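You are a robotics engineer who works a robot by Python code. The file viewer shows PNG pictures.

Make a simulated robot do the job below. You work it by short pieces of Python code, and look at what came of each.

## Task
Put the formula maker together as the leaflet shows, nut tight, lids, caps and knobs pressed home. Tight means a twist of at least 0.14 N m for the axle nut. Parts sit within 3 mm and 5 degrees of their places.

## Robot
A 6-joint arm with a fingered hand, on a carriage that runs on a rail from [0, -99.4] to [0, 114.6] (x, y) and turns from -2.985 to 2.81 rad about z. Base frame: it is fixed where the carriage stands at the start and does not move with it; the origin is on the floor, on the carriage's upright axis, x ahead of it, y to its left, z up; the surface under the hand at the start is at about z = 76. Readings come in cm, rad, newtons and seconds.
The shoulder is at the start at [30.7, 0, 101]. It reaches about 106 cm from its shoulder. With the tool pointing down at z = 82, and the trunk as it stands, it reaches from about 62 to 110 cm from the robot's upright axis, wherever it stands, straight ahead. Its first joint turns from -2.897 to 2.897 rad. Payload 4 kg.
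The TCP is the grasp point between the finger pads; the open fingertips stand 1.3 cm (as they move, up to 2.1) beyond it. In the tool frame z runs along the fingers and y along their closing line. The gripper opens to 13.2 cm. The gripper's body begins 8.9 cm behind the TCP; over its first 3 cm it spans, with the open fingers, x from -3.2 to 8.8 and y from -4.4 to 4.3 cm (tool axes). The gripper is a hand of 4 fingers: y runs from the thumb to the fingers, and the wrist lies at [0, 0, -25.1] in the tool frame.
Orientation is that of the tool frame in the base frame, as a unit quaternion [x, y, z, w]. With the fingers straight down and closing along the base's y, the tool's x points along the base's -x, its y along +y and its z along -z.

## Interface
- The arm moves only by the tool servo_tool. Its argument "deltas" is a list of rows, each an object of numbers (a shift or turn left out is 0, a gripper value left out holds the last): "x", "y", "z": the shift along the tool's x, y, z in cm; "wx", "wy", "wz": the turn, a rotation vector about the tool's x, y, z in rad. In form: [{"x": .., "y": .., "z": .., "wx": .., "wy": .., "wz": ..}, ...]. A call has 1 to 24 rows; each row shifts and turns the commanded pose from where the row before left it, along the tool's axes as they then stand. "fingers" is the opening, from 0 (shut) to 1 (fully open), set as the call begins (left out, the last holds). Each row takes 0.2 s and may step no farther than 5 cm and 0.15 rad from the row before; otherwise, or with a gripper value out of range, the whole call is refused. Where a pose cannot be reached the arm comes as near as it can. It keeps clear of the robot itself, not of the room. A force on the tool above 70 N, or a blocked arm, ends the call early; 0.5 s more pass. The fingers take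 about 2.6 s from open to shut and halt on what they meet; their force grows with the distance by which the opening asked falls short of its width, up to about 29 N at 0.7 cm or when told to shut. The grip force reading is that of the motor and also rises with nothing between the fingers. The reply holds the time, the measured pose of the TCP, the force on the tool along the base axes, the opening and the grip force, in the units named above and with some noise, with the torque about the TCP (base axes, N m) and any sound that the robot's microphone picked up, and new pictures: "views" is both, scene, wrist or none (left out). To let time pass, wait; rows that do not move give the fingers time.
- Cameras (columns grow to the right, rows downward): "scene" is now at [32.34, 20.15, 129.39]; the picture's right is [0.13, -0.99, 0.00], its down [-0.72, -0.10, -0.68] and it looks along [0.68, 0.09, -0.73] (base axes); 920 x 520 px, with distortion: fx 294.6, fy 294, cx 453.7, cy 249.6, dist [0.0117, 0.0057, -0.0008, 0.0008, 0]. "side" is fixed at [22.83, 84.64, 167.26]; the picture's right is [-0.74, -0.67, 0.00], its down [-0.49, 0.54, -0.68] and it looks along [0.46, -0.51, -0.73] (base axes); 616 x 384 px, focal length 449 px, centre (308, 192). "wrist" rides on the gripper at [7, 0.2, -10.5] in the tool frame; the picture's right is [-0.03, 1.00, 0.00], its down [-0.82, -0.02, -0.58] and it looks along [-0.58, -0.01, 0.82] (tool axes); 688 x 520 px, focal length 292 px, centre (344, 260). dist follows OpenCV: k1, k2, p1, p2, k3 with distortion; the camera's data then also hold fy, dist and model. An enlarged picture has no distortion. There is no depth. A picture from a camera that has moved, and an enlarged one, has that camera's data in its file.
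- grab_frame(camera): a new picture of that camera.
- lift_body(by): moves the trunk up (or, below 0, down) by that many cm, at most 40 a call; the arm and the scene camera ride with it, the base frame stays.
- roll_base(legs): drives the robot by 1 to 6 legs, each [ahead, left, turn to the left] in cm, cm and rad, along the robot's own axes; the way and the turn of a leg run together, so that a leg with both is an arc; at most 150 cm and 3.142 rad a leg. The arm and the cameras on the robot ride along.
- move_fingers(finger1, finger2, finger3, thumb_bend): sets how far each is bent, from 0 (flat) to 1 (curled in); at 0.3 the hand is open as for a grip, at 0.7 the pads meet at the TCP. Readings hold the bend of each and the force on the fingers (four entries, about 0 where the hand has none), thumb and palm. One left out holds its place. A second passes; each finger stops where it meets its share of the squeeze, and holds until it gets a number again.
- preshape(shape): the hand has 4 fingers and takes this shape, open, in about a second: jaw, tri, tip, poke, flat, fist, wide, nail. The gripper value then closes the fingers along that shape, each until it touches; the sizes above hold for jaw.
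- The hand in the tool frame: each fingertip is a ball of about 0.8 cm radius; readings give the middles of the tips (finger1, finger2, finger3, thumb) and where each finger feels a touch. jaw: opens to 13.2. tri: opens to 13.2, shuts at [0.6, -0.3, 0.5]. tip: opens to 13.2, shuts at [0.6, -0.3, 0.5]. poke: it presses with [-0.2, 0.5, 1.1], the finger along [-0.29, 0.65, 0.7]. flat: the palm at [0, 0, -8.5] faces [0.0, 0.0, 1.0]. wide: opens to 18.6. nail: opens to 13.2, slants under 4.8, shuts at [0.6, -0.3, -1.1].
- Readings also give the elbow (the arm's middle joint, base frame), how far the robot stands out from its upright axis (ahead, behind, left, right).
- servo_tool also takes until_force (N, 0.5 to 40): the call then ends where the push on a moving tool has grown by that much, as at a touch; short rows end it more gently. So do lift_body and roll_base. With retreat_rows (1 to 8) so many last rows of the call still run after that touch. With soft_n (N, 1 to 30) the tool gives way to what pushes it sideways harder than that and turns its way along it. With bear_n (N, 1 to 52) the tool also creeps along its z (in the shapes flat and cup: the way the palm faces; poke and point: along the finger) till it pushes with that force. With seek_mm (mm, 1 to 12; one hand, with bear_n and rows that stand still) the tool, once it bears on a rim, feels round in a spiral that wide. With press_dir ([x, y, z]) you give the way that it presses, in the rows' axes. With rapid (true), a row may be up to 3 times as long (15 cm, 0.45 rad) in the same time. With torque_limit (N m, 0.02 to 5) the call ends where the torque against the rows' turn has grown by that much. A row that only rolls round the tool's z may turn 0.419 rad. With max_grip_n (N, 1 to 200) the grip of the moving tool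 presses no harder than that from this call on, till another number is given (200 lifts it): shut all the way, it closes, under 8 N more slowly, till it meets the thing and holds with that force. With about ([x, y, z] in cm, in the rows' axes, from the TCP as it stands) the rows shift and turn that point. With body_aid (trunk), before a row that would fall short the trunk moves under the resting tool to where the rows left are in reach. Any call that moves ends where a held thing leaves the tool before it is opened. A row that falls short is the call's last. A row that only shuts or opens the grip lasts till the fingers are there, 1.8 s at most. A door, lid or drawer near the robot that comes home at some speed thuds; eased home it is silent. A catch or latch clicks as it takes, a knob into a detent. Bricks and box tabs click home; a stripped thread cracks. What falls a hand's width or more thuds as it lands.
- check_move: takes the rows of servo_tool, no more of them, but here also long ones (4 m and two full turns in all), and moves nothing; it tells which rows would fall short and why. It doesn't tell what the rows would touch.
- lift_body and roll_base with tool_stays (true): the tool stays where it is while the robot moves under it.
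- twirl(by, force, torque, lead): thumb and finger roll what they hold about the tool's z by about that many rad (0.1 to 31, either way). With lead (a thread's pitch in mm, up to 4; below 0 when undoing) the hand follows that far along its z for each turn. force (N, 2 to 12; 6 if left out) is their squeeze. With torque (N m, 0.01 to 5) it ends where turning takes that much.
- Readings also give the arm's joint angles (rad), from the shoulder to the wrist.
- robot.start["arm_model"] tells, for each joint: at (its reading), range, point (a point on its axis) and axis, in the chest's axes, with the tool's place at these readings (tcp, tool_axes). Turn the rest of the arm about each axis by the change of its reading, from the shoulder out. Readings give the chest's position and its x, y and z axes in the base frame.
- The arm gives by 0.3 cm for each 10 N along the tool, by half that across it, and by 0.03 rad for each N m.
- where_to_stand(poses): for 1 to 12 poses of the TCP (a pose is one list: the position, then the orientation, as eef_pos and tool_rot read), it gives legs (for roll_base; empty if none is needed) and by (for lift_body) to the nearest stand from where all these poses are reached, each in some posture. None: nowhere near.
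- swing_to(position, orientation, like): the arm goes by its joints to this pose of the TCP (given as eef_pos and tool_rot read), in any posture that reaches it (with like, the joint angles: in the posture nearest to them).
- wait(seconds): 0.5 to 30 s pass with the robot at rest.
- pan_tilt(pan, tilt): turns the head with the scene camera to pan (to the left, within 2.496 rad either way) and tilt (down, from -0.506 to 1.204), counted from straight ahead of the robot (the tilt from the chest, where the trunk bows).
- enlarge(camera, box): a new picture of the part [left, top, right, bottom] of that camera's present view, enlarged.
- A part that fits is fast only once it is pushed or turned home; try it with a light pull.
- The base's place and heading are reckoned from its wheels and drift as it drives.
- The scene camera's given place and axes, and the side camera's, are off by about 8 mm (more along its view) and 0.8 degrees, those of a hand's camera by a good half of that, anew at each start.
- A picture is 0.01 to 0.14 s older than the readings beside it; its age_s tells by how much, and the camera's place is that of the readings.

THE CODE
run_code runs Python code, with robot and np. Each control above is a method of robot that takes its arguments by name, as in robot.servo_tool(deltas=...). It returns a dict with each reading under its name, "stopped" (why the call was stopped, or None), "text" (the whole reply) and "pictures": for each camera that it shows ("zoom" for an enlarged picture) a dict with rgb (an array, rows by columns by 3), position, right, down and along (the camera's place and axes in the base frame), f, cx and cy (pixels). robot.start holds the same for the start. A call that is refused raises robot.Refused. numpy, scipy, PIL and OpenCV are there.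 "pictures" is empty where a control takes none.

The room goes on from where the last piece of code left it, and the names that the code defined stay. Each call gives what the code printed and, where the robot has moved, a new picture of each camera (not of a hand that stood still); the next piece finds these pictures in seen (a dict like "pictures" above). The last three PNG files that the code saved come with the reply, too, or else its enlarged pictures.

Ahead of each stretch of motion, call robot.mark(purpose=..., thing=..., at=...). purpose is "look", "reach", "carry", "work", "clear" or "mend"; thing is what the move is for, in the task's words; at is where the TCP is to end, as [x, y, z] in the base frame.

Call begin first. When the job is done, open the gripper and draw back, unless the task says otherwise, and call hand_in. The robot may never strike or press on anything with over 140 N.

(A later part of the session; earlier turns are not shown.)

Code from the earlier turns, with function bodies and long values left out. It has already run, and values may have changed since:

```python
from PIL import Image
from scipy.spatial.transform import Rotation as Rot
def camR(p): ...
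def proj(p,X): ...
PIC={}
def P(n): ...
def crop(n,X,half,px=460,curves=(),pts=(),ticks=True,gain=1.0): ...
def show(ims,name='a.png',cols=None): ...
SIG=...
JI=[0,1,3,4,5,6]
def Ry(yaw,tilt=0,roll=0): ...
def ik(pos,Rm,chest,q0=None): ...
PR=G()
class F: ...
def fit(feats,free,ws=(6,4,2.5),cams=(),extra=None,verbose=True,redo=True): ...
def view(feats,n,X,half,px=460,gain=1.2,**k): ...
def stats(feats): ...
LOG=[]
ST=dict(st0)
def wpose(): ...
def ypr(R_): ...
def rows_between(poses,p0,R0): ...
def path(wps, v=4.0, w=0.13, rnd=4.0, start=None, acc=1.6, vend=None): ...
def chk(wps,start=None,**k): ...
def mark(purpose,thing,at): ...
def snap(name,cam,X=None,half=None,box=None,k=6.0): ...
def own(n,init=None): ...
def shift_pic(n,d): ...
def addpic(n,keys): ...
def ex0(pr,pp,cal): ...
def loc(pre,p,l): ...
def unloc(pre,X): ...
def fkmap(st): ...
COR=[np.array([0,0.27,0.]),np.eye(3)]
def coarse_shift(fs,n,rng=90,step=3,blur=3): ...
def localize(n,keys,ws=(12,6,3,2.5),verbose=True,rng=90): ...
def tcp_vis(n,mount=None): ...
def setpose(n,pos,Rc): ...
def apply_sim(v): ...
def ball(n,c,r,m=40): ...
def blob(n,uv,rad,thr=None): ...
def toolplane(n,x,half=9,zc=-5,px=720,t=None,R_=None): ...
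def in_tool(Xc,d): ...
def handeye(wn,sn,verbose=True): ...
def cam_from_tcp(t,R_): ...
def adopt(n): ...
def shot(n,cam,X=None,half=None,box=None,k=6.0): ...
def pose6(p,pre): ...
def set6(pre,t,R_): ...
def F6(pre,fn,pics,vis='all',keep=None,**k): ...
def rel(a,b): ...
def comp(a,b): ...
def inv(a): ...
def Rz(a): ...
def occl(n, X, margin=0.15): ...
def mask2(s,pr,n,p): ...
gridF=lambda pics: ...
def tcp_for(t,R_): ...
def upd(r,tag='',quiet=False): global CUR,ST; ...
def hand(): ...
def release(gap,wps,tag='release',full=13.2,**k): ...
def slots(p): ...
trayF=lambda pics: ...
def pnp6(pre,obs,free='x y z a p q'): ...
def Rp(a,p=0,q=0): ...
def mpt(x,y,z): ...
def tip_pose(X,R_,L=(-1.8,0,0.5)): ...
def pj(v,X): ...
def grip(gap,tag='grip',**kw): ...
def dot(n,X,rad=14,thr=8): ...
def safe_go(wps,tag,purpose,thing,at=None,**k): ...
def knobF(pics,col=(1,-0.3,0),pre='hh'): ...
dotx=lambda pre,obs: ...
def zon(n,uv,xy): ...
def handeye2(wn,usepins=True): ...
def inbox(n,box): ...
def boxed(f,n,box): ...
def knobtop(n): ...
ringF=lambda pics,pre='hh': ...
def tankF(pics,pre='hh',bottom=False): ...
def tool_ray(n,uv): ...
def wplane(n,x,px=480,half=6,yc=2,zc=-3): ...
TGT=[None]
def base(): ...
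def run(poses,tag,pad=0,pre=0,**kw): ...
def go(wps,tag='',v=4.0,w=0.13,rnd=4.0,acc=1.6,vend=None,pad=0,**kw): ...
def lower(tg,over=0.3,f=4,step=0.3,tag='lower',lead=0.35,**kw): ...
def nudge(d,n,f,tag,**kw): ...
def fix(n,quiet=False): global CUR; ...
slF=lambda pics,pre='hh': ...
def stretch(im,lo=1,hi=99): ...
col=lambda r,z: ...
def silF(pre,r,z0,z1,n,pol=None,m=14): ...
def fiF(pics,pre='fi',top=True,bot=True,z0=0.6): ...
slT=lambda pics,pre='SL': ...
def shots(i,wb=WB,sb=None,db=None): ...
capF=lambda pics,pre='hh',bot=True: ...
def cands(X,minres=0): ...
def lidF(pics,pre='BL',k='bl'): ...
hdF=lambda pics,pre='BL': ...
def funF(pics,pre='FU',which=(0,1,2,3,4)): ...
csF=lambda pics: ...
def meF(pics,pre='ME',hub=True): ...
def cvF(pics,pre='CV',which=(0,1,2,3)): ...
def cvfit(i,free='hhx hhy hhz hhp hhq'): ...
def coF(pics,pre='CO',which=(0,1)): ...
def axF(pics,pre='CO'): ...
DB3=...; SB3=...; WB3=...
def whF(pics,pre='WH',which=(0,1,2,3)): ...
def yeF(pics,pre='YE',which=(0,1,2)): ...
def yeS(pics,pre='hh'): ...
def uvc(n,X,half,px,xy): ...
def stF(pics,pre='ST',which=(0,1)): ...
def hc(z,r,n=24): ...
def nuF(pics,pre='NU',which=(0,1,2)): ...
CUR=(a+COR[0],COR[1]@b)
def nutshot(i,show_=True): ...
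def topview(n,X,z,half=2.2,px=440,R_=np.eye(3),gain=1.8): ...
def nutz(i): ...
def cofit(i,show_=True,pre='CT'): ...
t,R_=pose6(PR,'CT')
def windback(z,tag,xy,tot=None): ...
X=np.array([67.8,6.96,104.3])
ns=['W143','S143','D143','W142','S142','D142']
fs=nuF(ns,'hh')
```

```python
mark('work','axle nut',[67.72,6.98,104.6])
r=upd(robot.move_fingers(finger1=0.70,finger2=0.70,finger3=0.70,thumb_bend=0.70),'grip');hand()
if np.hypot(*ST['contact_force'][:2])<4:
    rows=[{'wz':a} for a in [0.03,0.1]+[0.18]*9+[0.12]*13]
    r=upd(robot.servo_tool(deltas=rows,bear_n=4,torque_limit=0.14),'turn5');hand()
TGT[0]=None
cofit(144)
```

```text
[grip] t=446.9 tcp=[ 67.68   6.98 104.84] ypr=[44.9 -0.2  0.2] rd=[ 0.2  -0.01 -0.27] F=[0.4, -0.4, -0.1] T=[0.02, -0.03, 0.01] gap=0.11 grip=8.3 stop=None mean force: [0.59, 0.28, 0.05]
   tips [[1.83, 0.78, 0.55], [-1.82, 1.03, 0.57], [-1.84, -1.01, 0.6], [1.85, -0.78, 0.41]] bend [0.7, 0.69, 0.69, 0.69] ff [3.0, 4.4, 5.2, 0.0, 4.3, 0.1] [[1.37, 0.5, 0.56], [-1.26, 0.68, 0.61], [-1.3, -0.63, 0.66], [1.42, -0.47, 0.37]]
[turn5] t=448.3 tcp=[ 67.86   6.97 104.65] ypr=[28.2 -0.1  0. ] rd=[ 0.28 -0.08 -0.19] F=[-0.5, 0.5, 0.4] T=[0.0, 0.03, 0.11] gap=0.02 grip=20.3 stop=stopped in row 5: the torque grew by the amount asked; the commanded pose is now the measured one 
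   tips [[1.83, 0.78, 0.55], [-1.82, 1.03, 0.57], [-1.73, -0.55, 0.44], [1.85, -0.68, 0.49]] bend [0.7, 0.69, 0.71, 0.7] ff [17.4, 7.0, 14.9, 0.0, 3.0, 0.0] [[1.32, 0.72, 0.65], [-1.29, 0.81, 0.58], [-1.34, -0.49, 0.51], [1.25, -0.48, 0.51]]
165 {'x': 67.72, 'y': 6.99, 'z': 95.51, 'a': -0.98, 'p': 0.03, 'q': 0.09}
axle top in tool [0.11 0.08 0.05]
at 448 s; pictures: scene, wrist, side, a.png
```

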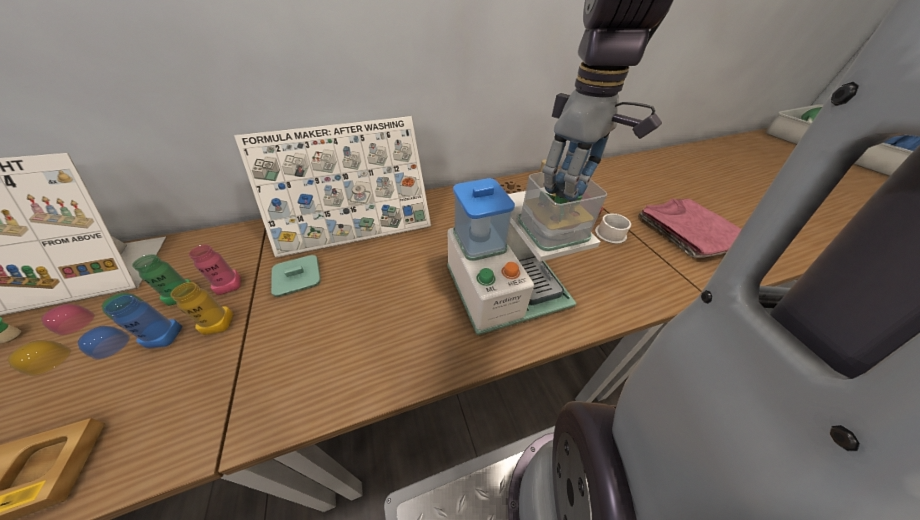

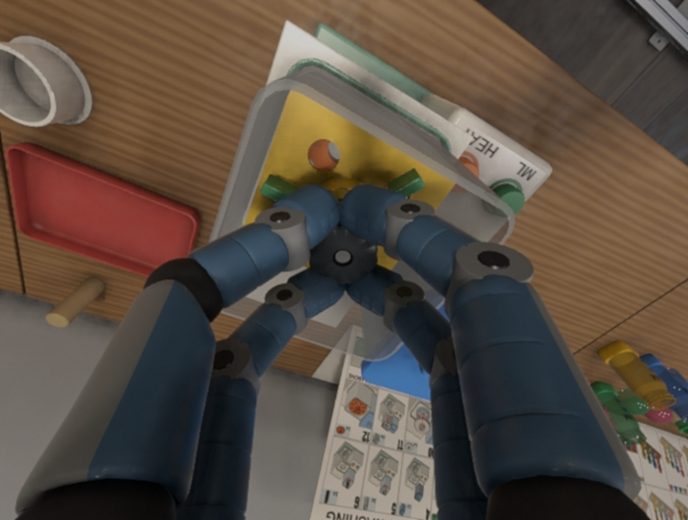

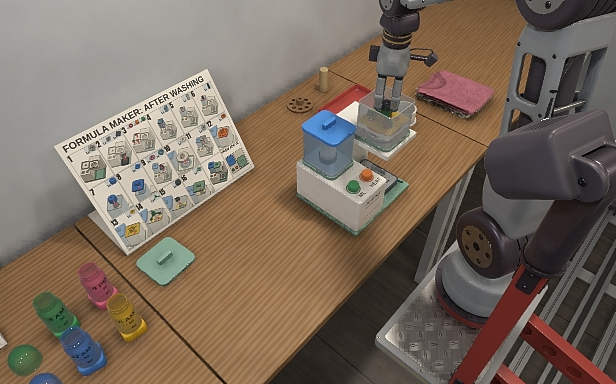

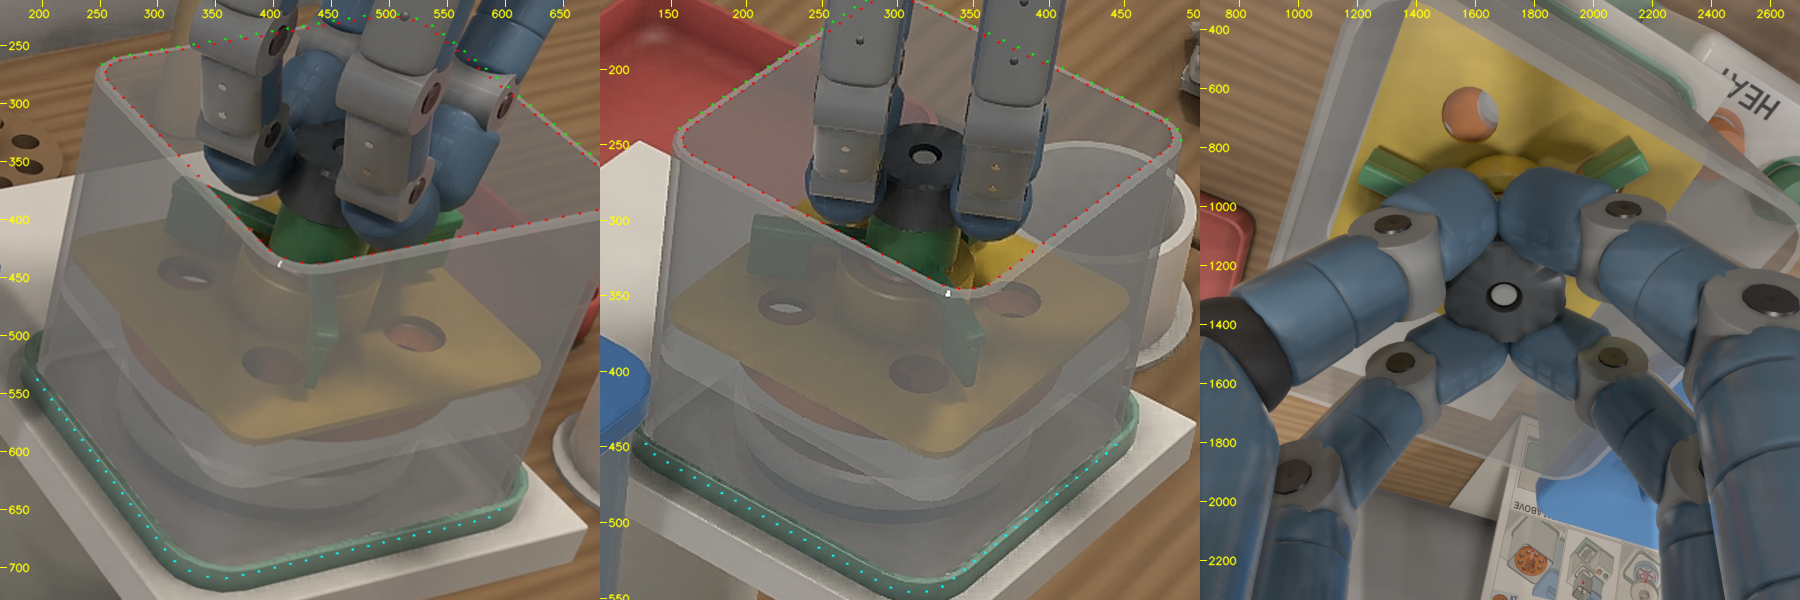

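```python
def tq(n=8):
    o=[]
    for i in range(n):
        r=robot.enlarge(camera='side',box=[365,75,375,85])
        if 'ft_torque' in r: o.append(r['ft_torque']+r['contact_force']+[r['clock']])
    o=np.array(o)
    if len(o): print('T',np.round(o[:,:3].mean(0),3),'sd',np.round(o[:,:3].std(0),3),'F',np.round(o[:,3:6].mean(0),2),'t',o[-1,6])
    else: print(r.keys(),r['text'])
    return o
tq(3)
nutshot(145)
print([ (l['tag'],l['ft_torque'][2]) for l in LOG[-30:]])
show([topview(n,[67.72,6.99],104.72,half=1.8,px=500) for n in ('W143','W145')])
```

```text
dict_keys(['stopped', 'text', '16.00 times; it has an f, cx and cy of its own', 'pictures']) 16.00 times; it has an f, cx and cy of its own
[('in', 0.05), ('open', -0.01), ('to nut', 0.01), ('down', -0.02), ('grip', -0.01), ('grip', -0.01), ('lift', 0.01), ('carry', -0.01), ('centre', 0.03), ('nut down', -0.01), ('turn1', 0.06), ('open', 0.14), ('roll1', 0.01), ('back', 0.02), ('grip', -0.02), ('turn2', 0.04), ('rel a', 0.02), ('rel b', 0.02), ('back', 0.01), ('grip', -0.06), ('turn3', 0.02), ('rel', 0.02), ('back', -0.02), ('grip', -0.04), ('turn4', 0.03), ('settle', 0.0), ('rel', -0.03), ('back', -0.01), ('grip', 0.01), ('turn5', 0.11)]
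at 448 s; pictures: a.png
```

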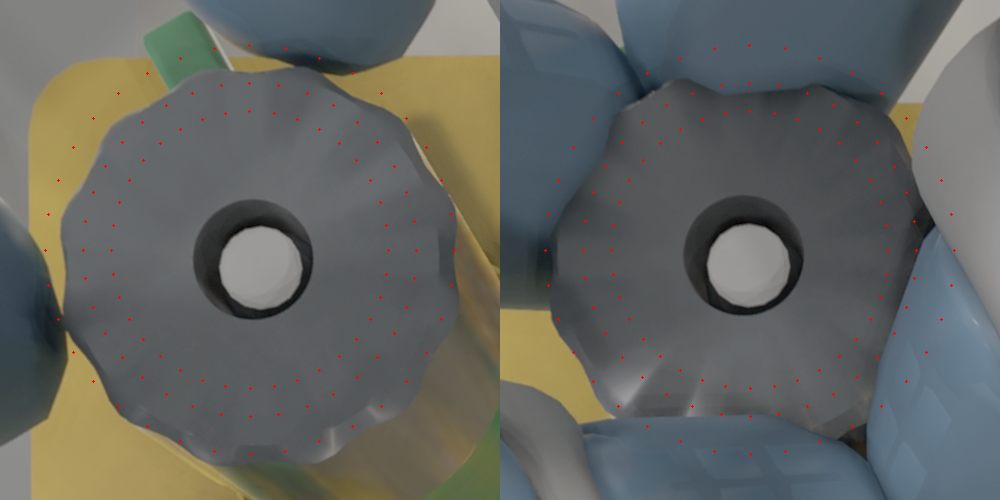

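```python
rows=[{'wz':0.02}]*16
r=upd(robot.servo_tool(deltas=rows,bear_n=5,torque_limit=0.12),'tighten');hand()
TGT[0]=None
cofit(146,False)
nutshot(147)
show([topview(n,[67.72,6.99],104.72,half=1.8,px=500) for n in ('W143','W145','W147')])
```

```text
[tighten] t=449.4 tcp=[ 67.81   6.94 104.64] ypr=[26.5  0.1  0.1] rd=[ 0.34 -0.13 -0.24] F=[-0.6, 0.2, 0.4] T=[-0.02, 0.01, 0.21] gap=0.02 grip=24.1 stop=stopped in row 3: the torque grew by the amount asked; the commanded pose is now the measured one 
   tips [[1.83, 0.78, 0.55], [-1.82, 1.03, 0.57], [-1.73, -0.55, 0.44], [2.05, -0.62, 0.57]] bend [0.7, 0.68, 0.71, 0.71] ff [22.7, 5.6, 17.9, 0.0, 1.3, 0.1] [[1.38, 0.62, 0.58], [-1.27, 0.73, 0.55], [-1.42, -0.53, 0.64], [1.66, -0.22, 0.39]]
169 {'x': 67.71, 'y': 7.01, 'z': 95.51, 'a': -1.01, 'p': 0.06, 'q': 0.09}
axle top in tool [0.06 0.09 0.03]
at 449 s; pictures: scene, wrist, side, a.png
```

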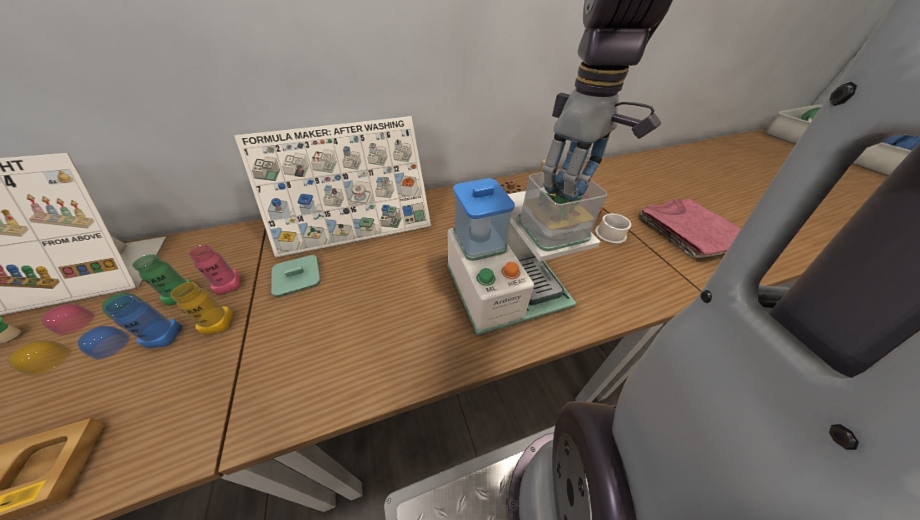

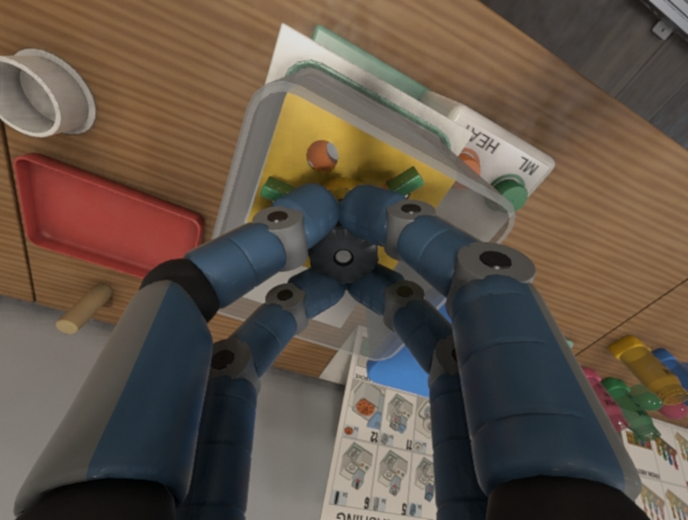

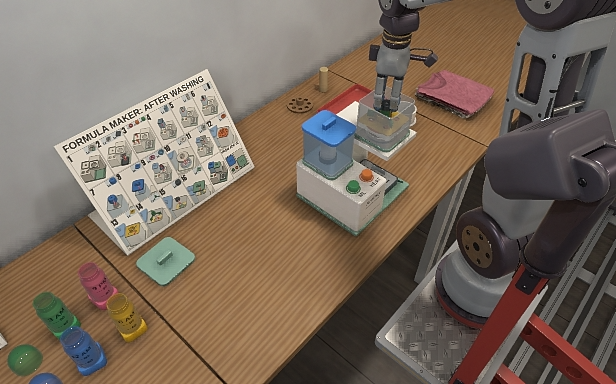

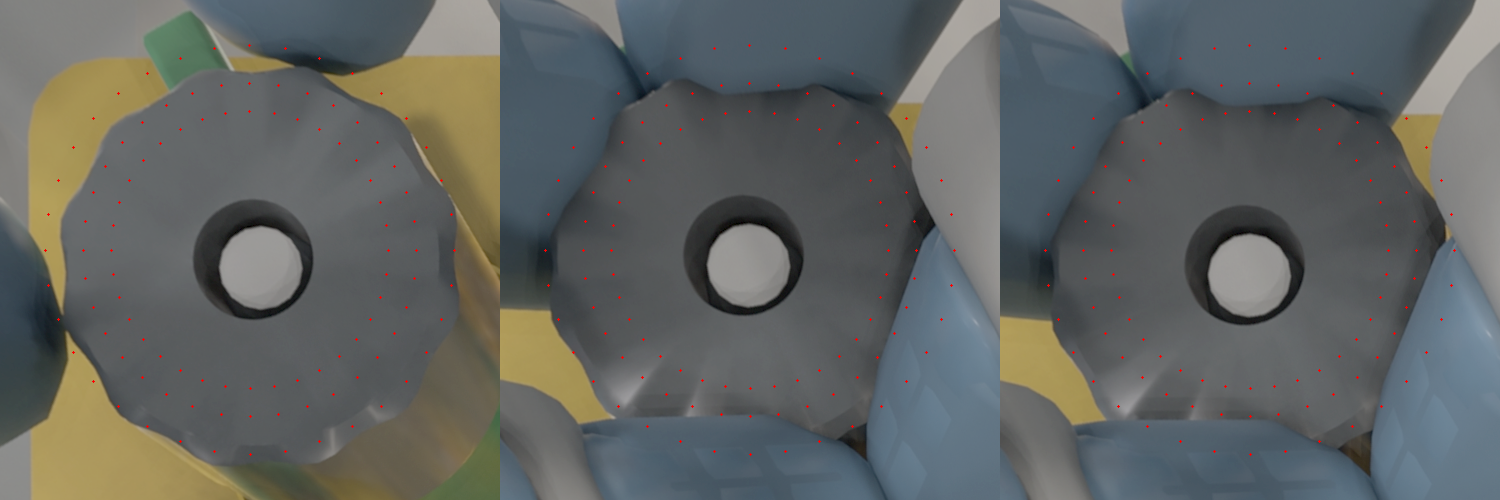

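```python
mark('clear','axle nut',[67.75,6.98,104.65])
r=upd(robot.move_fingers(finger2=0.645,thumb_bend=0.645),'rel a');hand()
r=upd(robot.move_fingers(finger1=0.645,finger3=0.645),'rel b');hand()
TGT[0]=None
cofit(148,False)
nutshot(149)
X=np.array([67.8,6.96,104.3])
set6('hh',np.array([PR['CTx'],PR['CTy'],103.40]),np.eye(3))
ns=['W149','S149','D149']
fs=nuF(ns,'hh')
show([view(fs,n,X,2.4,px=500,gain=1.6) for n in ns]+[topview(n,[67.72,6.99],104.72,half=1.8,px=500) for n in ('W143','W147','W149')],cols=3)
```

```text
[rel a] t=450.3 tcp=[ 67.81   6.94 104.64] ypr=[26.4  0.1  0.1] rd=[ 0.35 -0.15 -0.21] F=[-0.5, -1.3, 0.6] T=[0.01, 0.04, 0.22] gap=1.06 grip=19.8 stop=None mean force: [0.37, -0.16, 1.0]
   tips [[1.83, 0.78, 0.55], [-1.82, 1.81, 0.62], [-1.83, -0.52, 0.5], [2.06, -1.84, 0.47]] bend [0.7, 0.63, 0.71, 0.64] ff [19.8, 0.1, 19.8, 0.1, 0.1, 0.0] [[1.41, 0.71, 0.64], None, [-1.44, -0.4, 0.57], None]
[rel b] t=451.6 tcp=[ 67.84   6.98 104.65] ypr=[25.9 -0.   0.1] rd=[ 0.26 -0.13 -0.22] F=[-0.4, -0.2, 0.7] T=[0.02, -0.01, -0.01] gap=2.02 grip=0.1 stop=None mean force: [-0.15, -0.39, 0.08]
   tips [[1.79, 1.7, 0.43], [-1.81, 1.76, 0.54], [-1.76, -1.69, 0.55], [1.88, -1.84, 0.49]] bend [0.65, 0.64, 0.64, 0.63] ff [0.1, 0.1, 0.2, 0.1, 0.0, 0.1] 
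172 {'x': 67.75, 'y': 7.05, 'z': 95.52, 'a': -0.44, 'p': 0.05, 'q': 0.09}
axle top in tool [0.05 0.08 0.03]
at 452 s; pictures: scene, wrist, side, a.png
```

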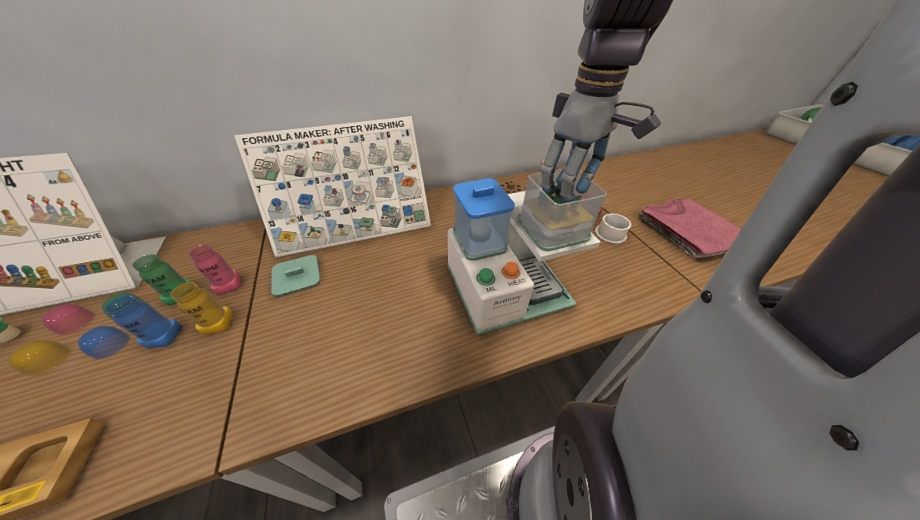

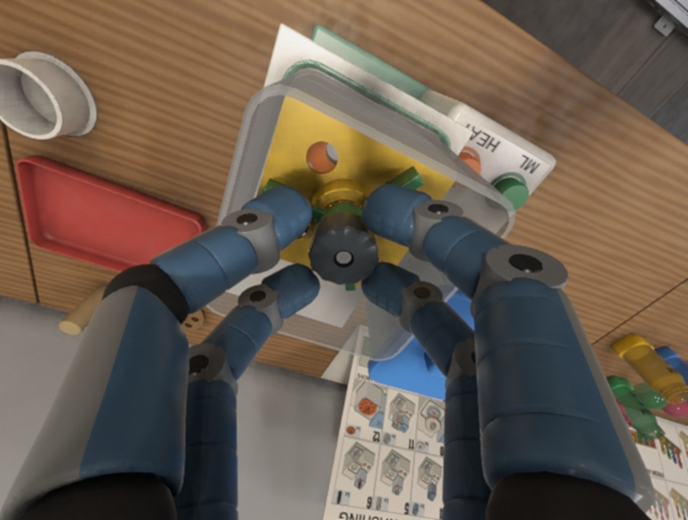

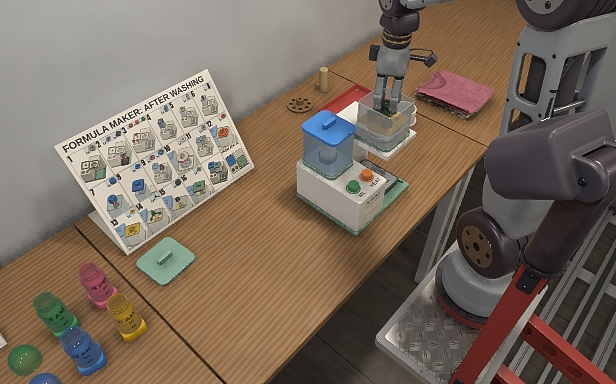

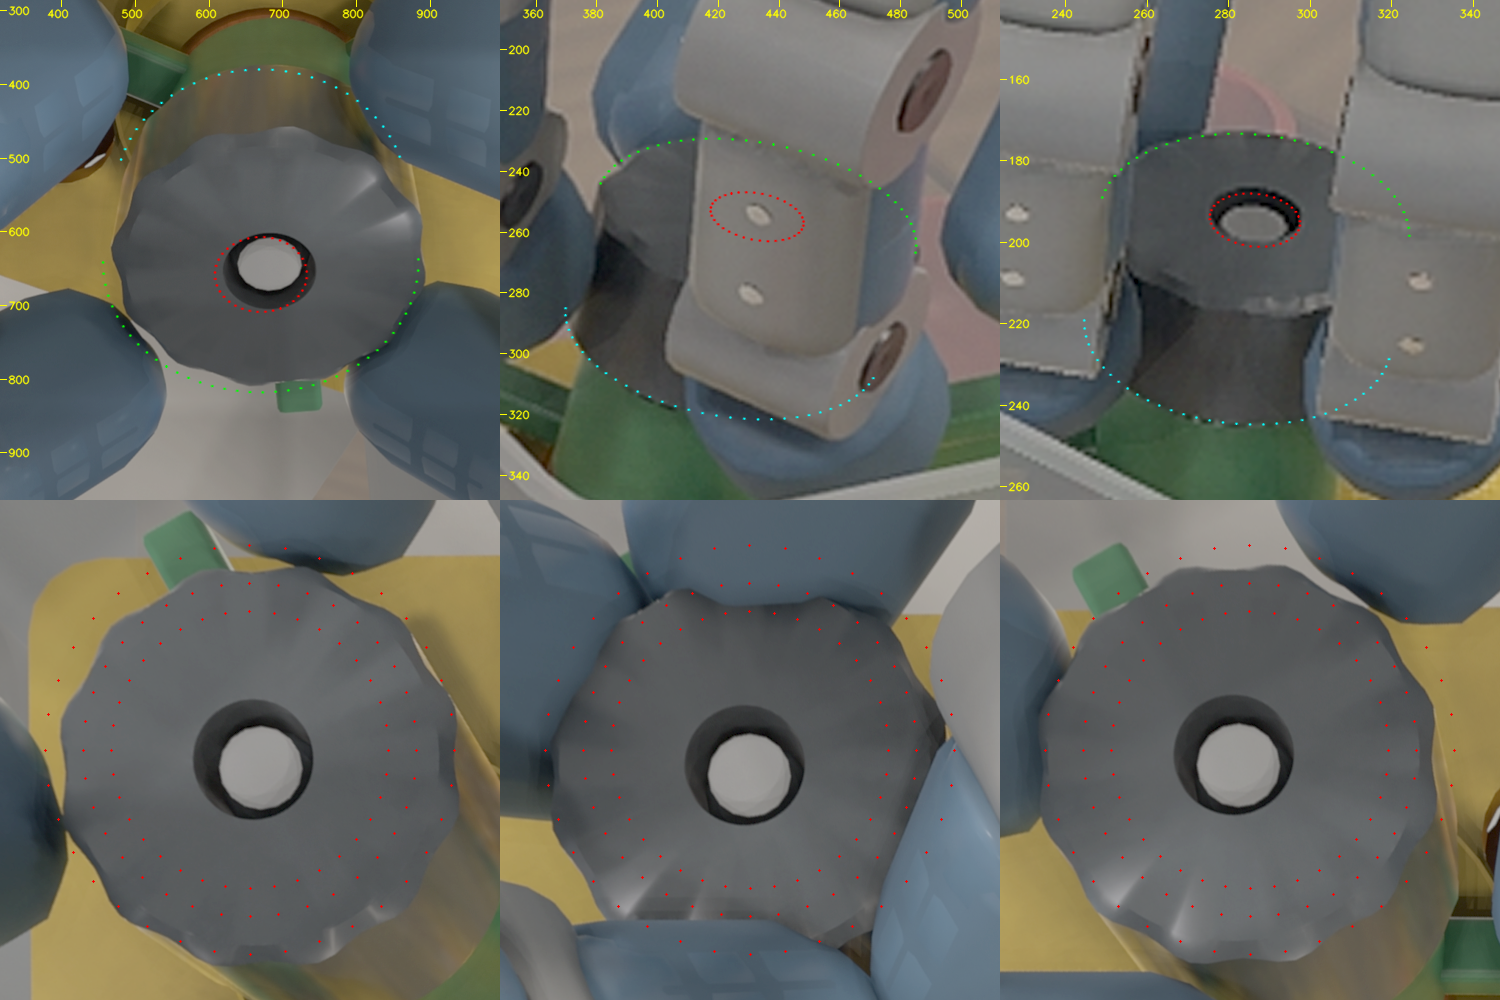

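```python
print({k:round(float(v),2) for k,v in PR.items() if k[:2] in('bl','BL','hd','gl')})
Xl=np.array([90.1,60.9,77.4])
cs=sorted([(round(float(P(n)['f']/((Xl-P(n)['position'])@camR(P(n))[:,2])),1),n) for n in cands(Xl,5)])[::-1];print(cs[:20])
r=robot.enlarge(camera='scene',box=[232,112,436,260]);im=r['pictures']['zoom']['rgb'];print(im.shape)
r=robot.enlarge(camera='scene',box=[330,195,436,250]);im2=r['pictures']['zoom']['rgb'];print(im2.shape)
Image.fromarray(im).resize((im.shape[1]*3//2,im.shape[0]*3//2),Image.LANCZOS).save('leaf.png')
Image.fromarray(im2).resize((im2.shape[1]*3//2,im2.shape[0]*3//2),Image.LANCZOS).save('leaf2.png')
show([crop(n,Xl,8,px=400) for a,n in cs[:8]],cols=4)
```

```text
{'blx': 83.18, 'bly': 32.22, 'blz': 77.57, 'blL': 10.71, 'blW': 9.15, 'blrc': 1.6, 'bla': -3.15, 'blb': 76.66, 'glx': 90.1, 'gly': 60.87, 'glz': 77.59, 'glL': 10.78, 'glW': 10.69, 'glrc': 1.66, 'gla': 4.58, 'glb': 76.82, 'BLx': 82.97, 'BLy': 32.21, 'BLz': 76.49, 'BLa': -2.88, 'BLp': 0.0, 'BLq': 0.0, 'blH': 0.86, 'hdL': 3.9, 'hdW': 1.15, 'hdH': 2.5, 'hdB': 1.05}
[(72.1, 'W45'), (72.0, 'W100'), (62.9, 'W3'), (50.0, 'W2'), (48.9, 'W97'), (45.0, 'W96'), (31.3, 'W82'), (31.3, 'W81'), (30.9, 'W83'), (30.4, 'W80'), (29.6, 'W148'), (29.5, 'W146'), (29.2, 'W144'), (27.7, 'S2'), (26.1, 'W123'), (25.9, 'W137'), (25.9, 'W134'), (25.9, 'W130'), (25.9, 'W129'), (24.9, 'D95')]
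(518, 920, 3)
(518, 920, 3)
at 452 s; pictures: leaf.png, leaf2.png, a.png
```

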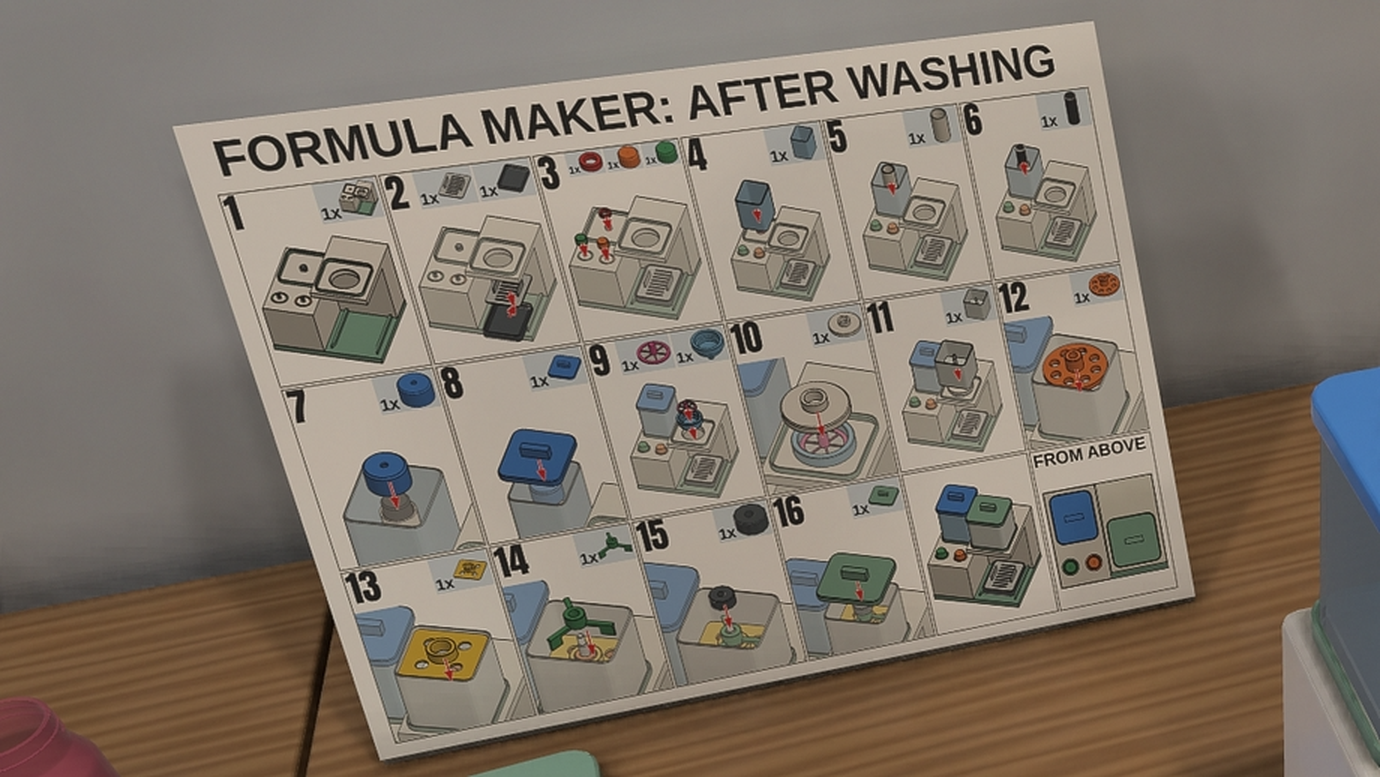

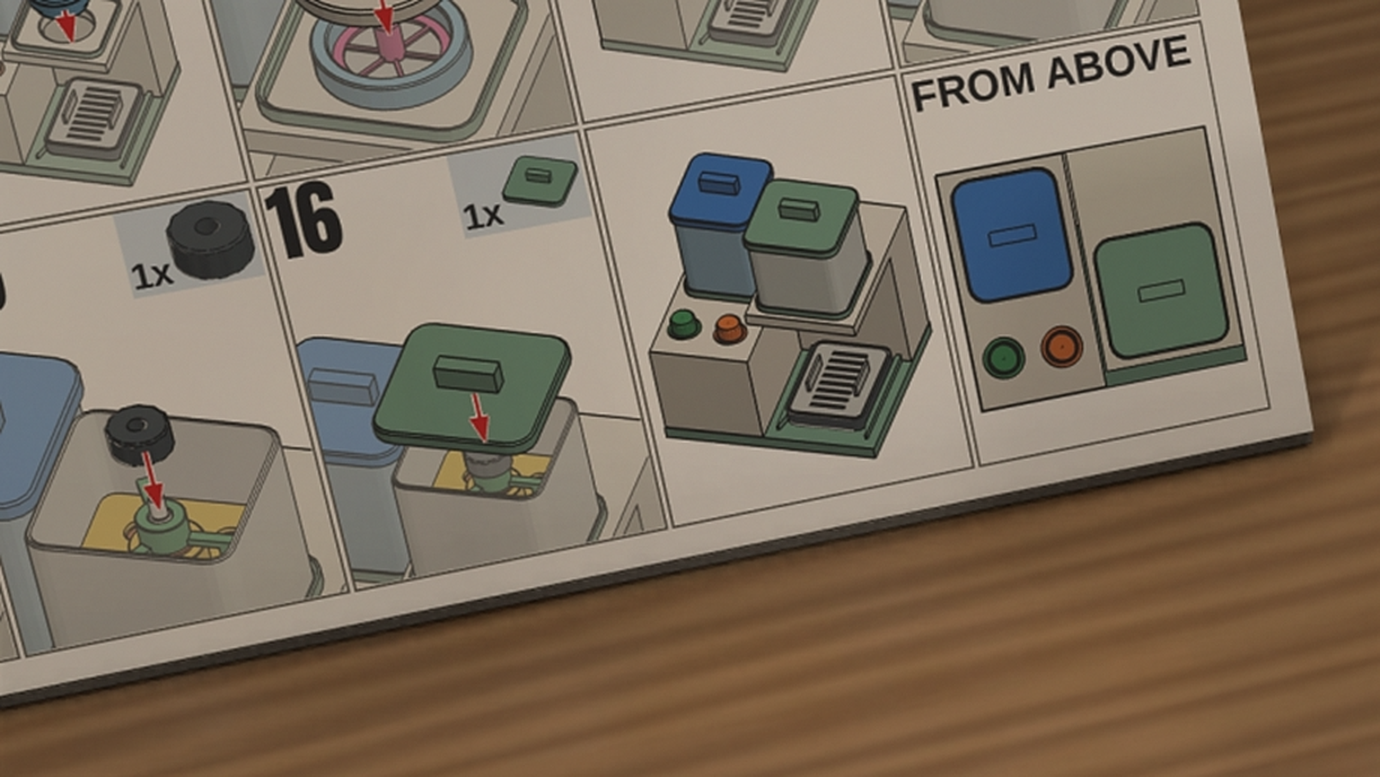

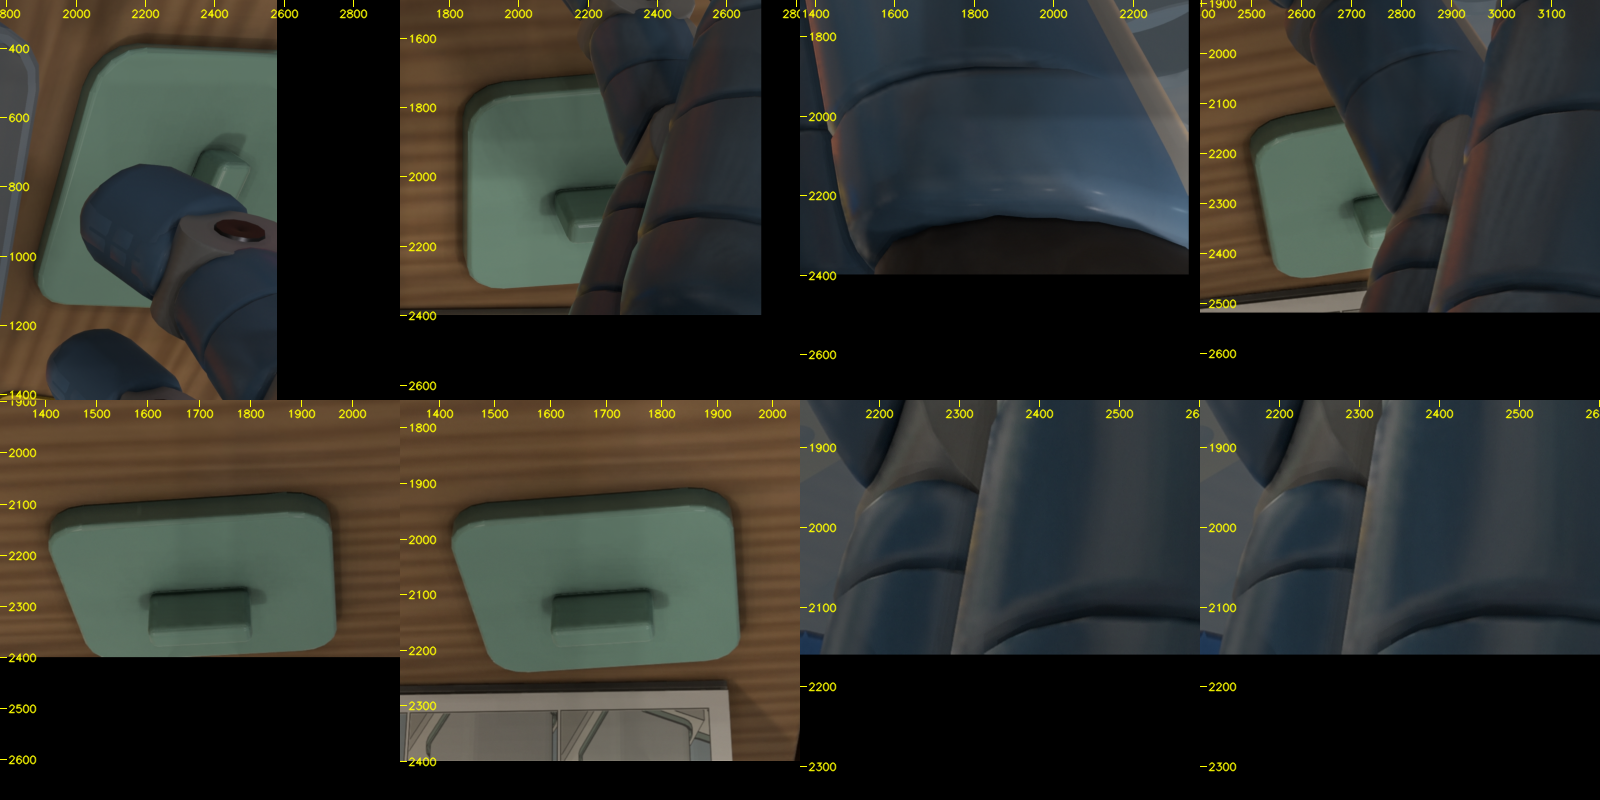

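```python
shot('S150','scene',box=[250,235,350,310]);shot('D150','side',box=[120,225,215,300]);SIG['D150']=SIG['D47']
set6('GL',np.array([89.95,60.87,76.49]),Rot.from_euler('z',4.6,degrees=True).as_matrix());PR['glH']=0.86
pics=['W96','W97','W100','W45','S150','D150']
fs=lidF(pics,'GL','gl')
for f in fs: f.pol=(-1,1,0.3)
fit(fs,'GLx GLy GLa glL glW glrc glH',ws=(14,8,4,3));stats(fs)
fh=hdF(pics,'GL')
show([view(fs+fh,n,Xl,7.5,px=500) for n in pics],cols=3)
```

```text
GLx=89.95(20.00) GLy=60.87(20.00) GLa=4.60(20.00) glL=10.78(20.00) glW=10.69(20.00) glrc=1.66(20.00) glH=0.86(20.00)
0 W96:0/0.0 W97:0/0.0 W100:0/0.0 W45:0/0.0 S150:0/0.0 D150:0/0.0 | 1 W96:0/0.0 W97:0/0.0 W100:0/0.0 W45:0/0.0 S150:0/0.0 D150:0/0.0 |
at 452 s; pictures: a.png
```

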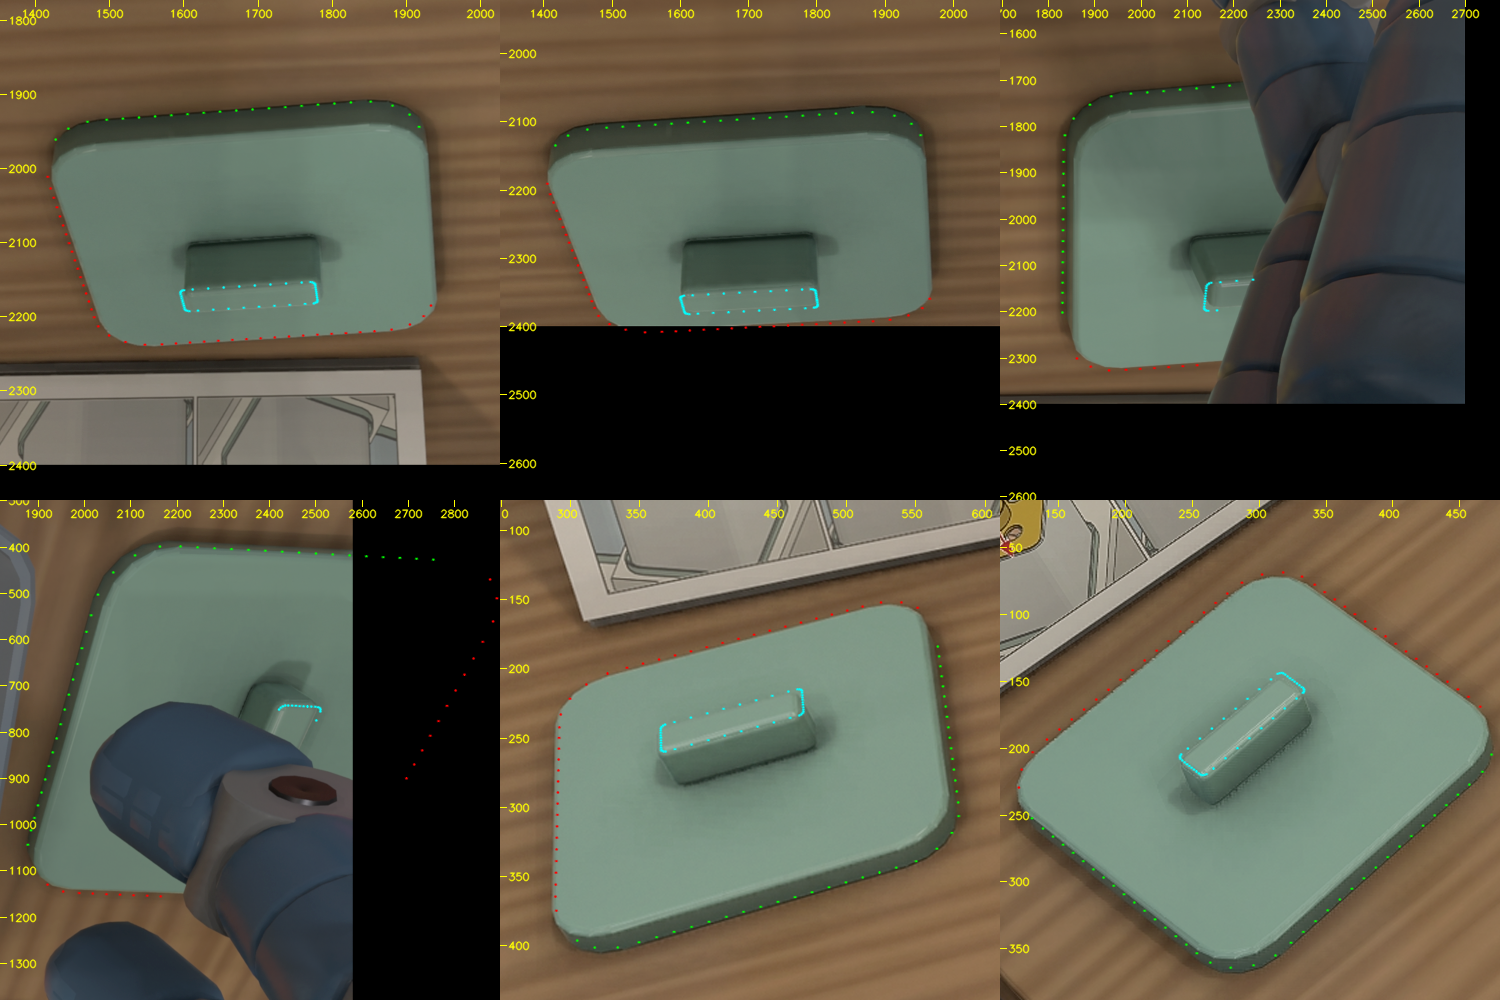

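```python
for f in fs: f.pol=(1,-1,-0.3)
fit(fs,'GLx GLy GLa glL glW glrc glH',ws=(10,6,4,3));stats(fs)
gl=pose6(PR,'GL');ya=-90+PR['GLa']
p0,R0=CUR
wps=[(p0+np.array([0,0,5.0]),R0),(np.array([76,27,109.5]),Ry(-25)),(np.array([gl[0][0]-0.5,gl[0][1]-1.5,88.0]),Ry(ya)),(np.array([gl[0][0],gl[0][1],82.0]),Ry(ya))]
poses=path(wps,4.0,0.13,[3.5,12,3]);q=np.array(ST['joint angles'])[JI];mm=[]
for p,R_ in poses: q,e,m=ik(p-COR[0],R_,np.array(ST['chest position']),q);mm.append((round(m,2),round(e,3)))
print(len(poses),mm[::3],q)
for p,R_ in poses[:14]: print(np.round(p,1),np.round(ypr(R_)[0]))
print(robot.check_move(deltas=rows_between(poses[1::2]+poses[-1:],*CUR))['text'])
show([view(fs+fh,n,Xl,7.5,px=500) for n in pics],cols=3)
```

```text
GLx=89.74(0.02) GLy=60.96(0.01) GLa=4.79(0.12) glL=10.47(0.04) glW=10.49(0.02) glrc=1.45(0.04) glH=1.08(0.02)
0 W96:41/0.2 W97:17/1.2 W100:1/2.1 W45:0/0.0 S150:40/0.5 D150:40/0.4 | 1 W96:22/1.3 W97:2/1.8 W100:10/2.7 W45:29/0.2 S150:38/0.5 D150:38/0.6 | 
23 [(np.float64(0.55), np.float64(0.0)), (np.float64(0.63), np.float64(0.0)), (np.float64(0.68), np.float64(0.0)), (np.float64(0.74), np.float64(0.0)), (np.float64(0.83), np.float64(0.0)), (np.float64(0.98), np.float64(0.0)), (np.float64(0.98), np.float64(0.0)), (np.float64(1.02), np.float64(0.0))] [-0.554  0.947  1.214  0.     0.98   0.47 ]
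[ 67.8   7.  105.6] 26.0
[ 67.9   7.1 108. ] 26.0
[ 68.7   9.1 109.6] 20.0
[ 69.9  12.  109.6] 13.0
[ 71.   14.8 109.6] 6.0
[ 72.1  17.6 109.6] -1.0
[ 73.3  20.4 109.5] -8.0
[ 74.5  23.2 109. ] -15.0
[ 75.6  26.1 108.3] -22.0
[ 76.9  29.3 107.1] -29.0
[ 78.2  32.5 105.6] -35.0
[ 79.5  35.6 103.8] -41.0
[ 80.7  38.6 101.8] -47.0
[82.  41.7 99.8] -52.0
every row is in reach
fingertips at the last pose, as now bent (base frame): [[91.0, 62.9, 81.2], [91.4, 59.3, 81.2], [88.0, 59.0, 81.1], [87.5, 62.7, 81.2]]
at 452 s; pictures: scene, wrist, side, a.png
```

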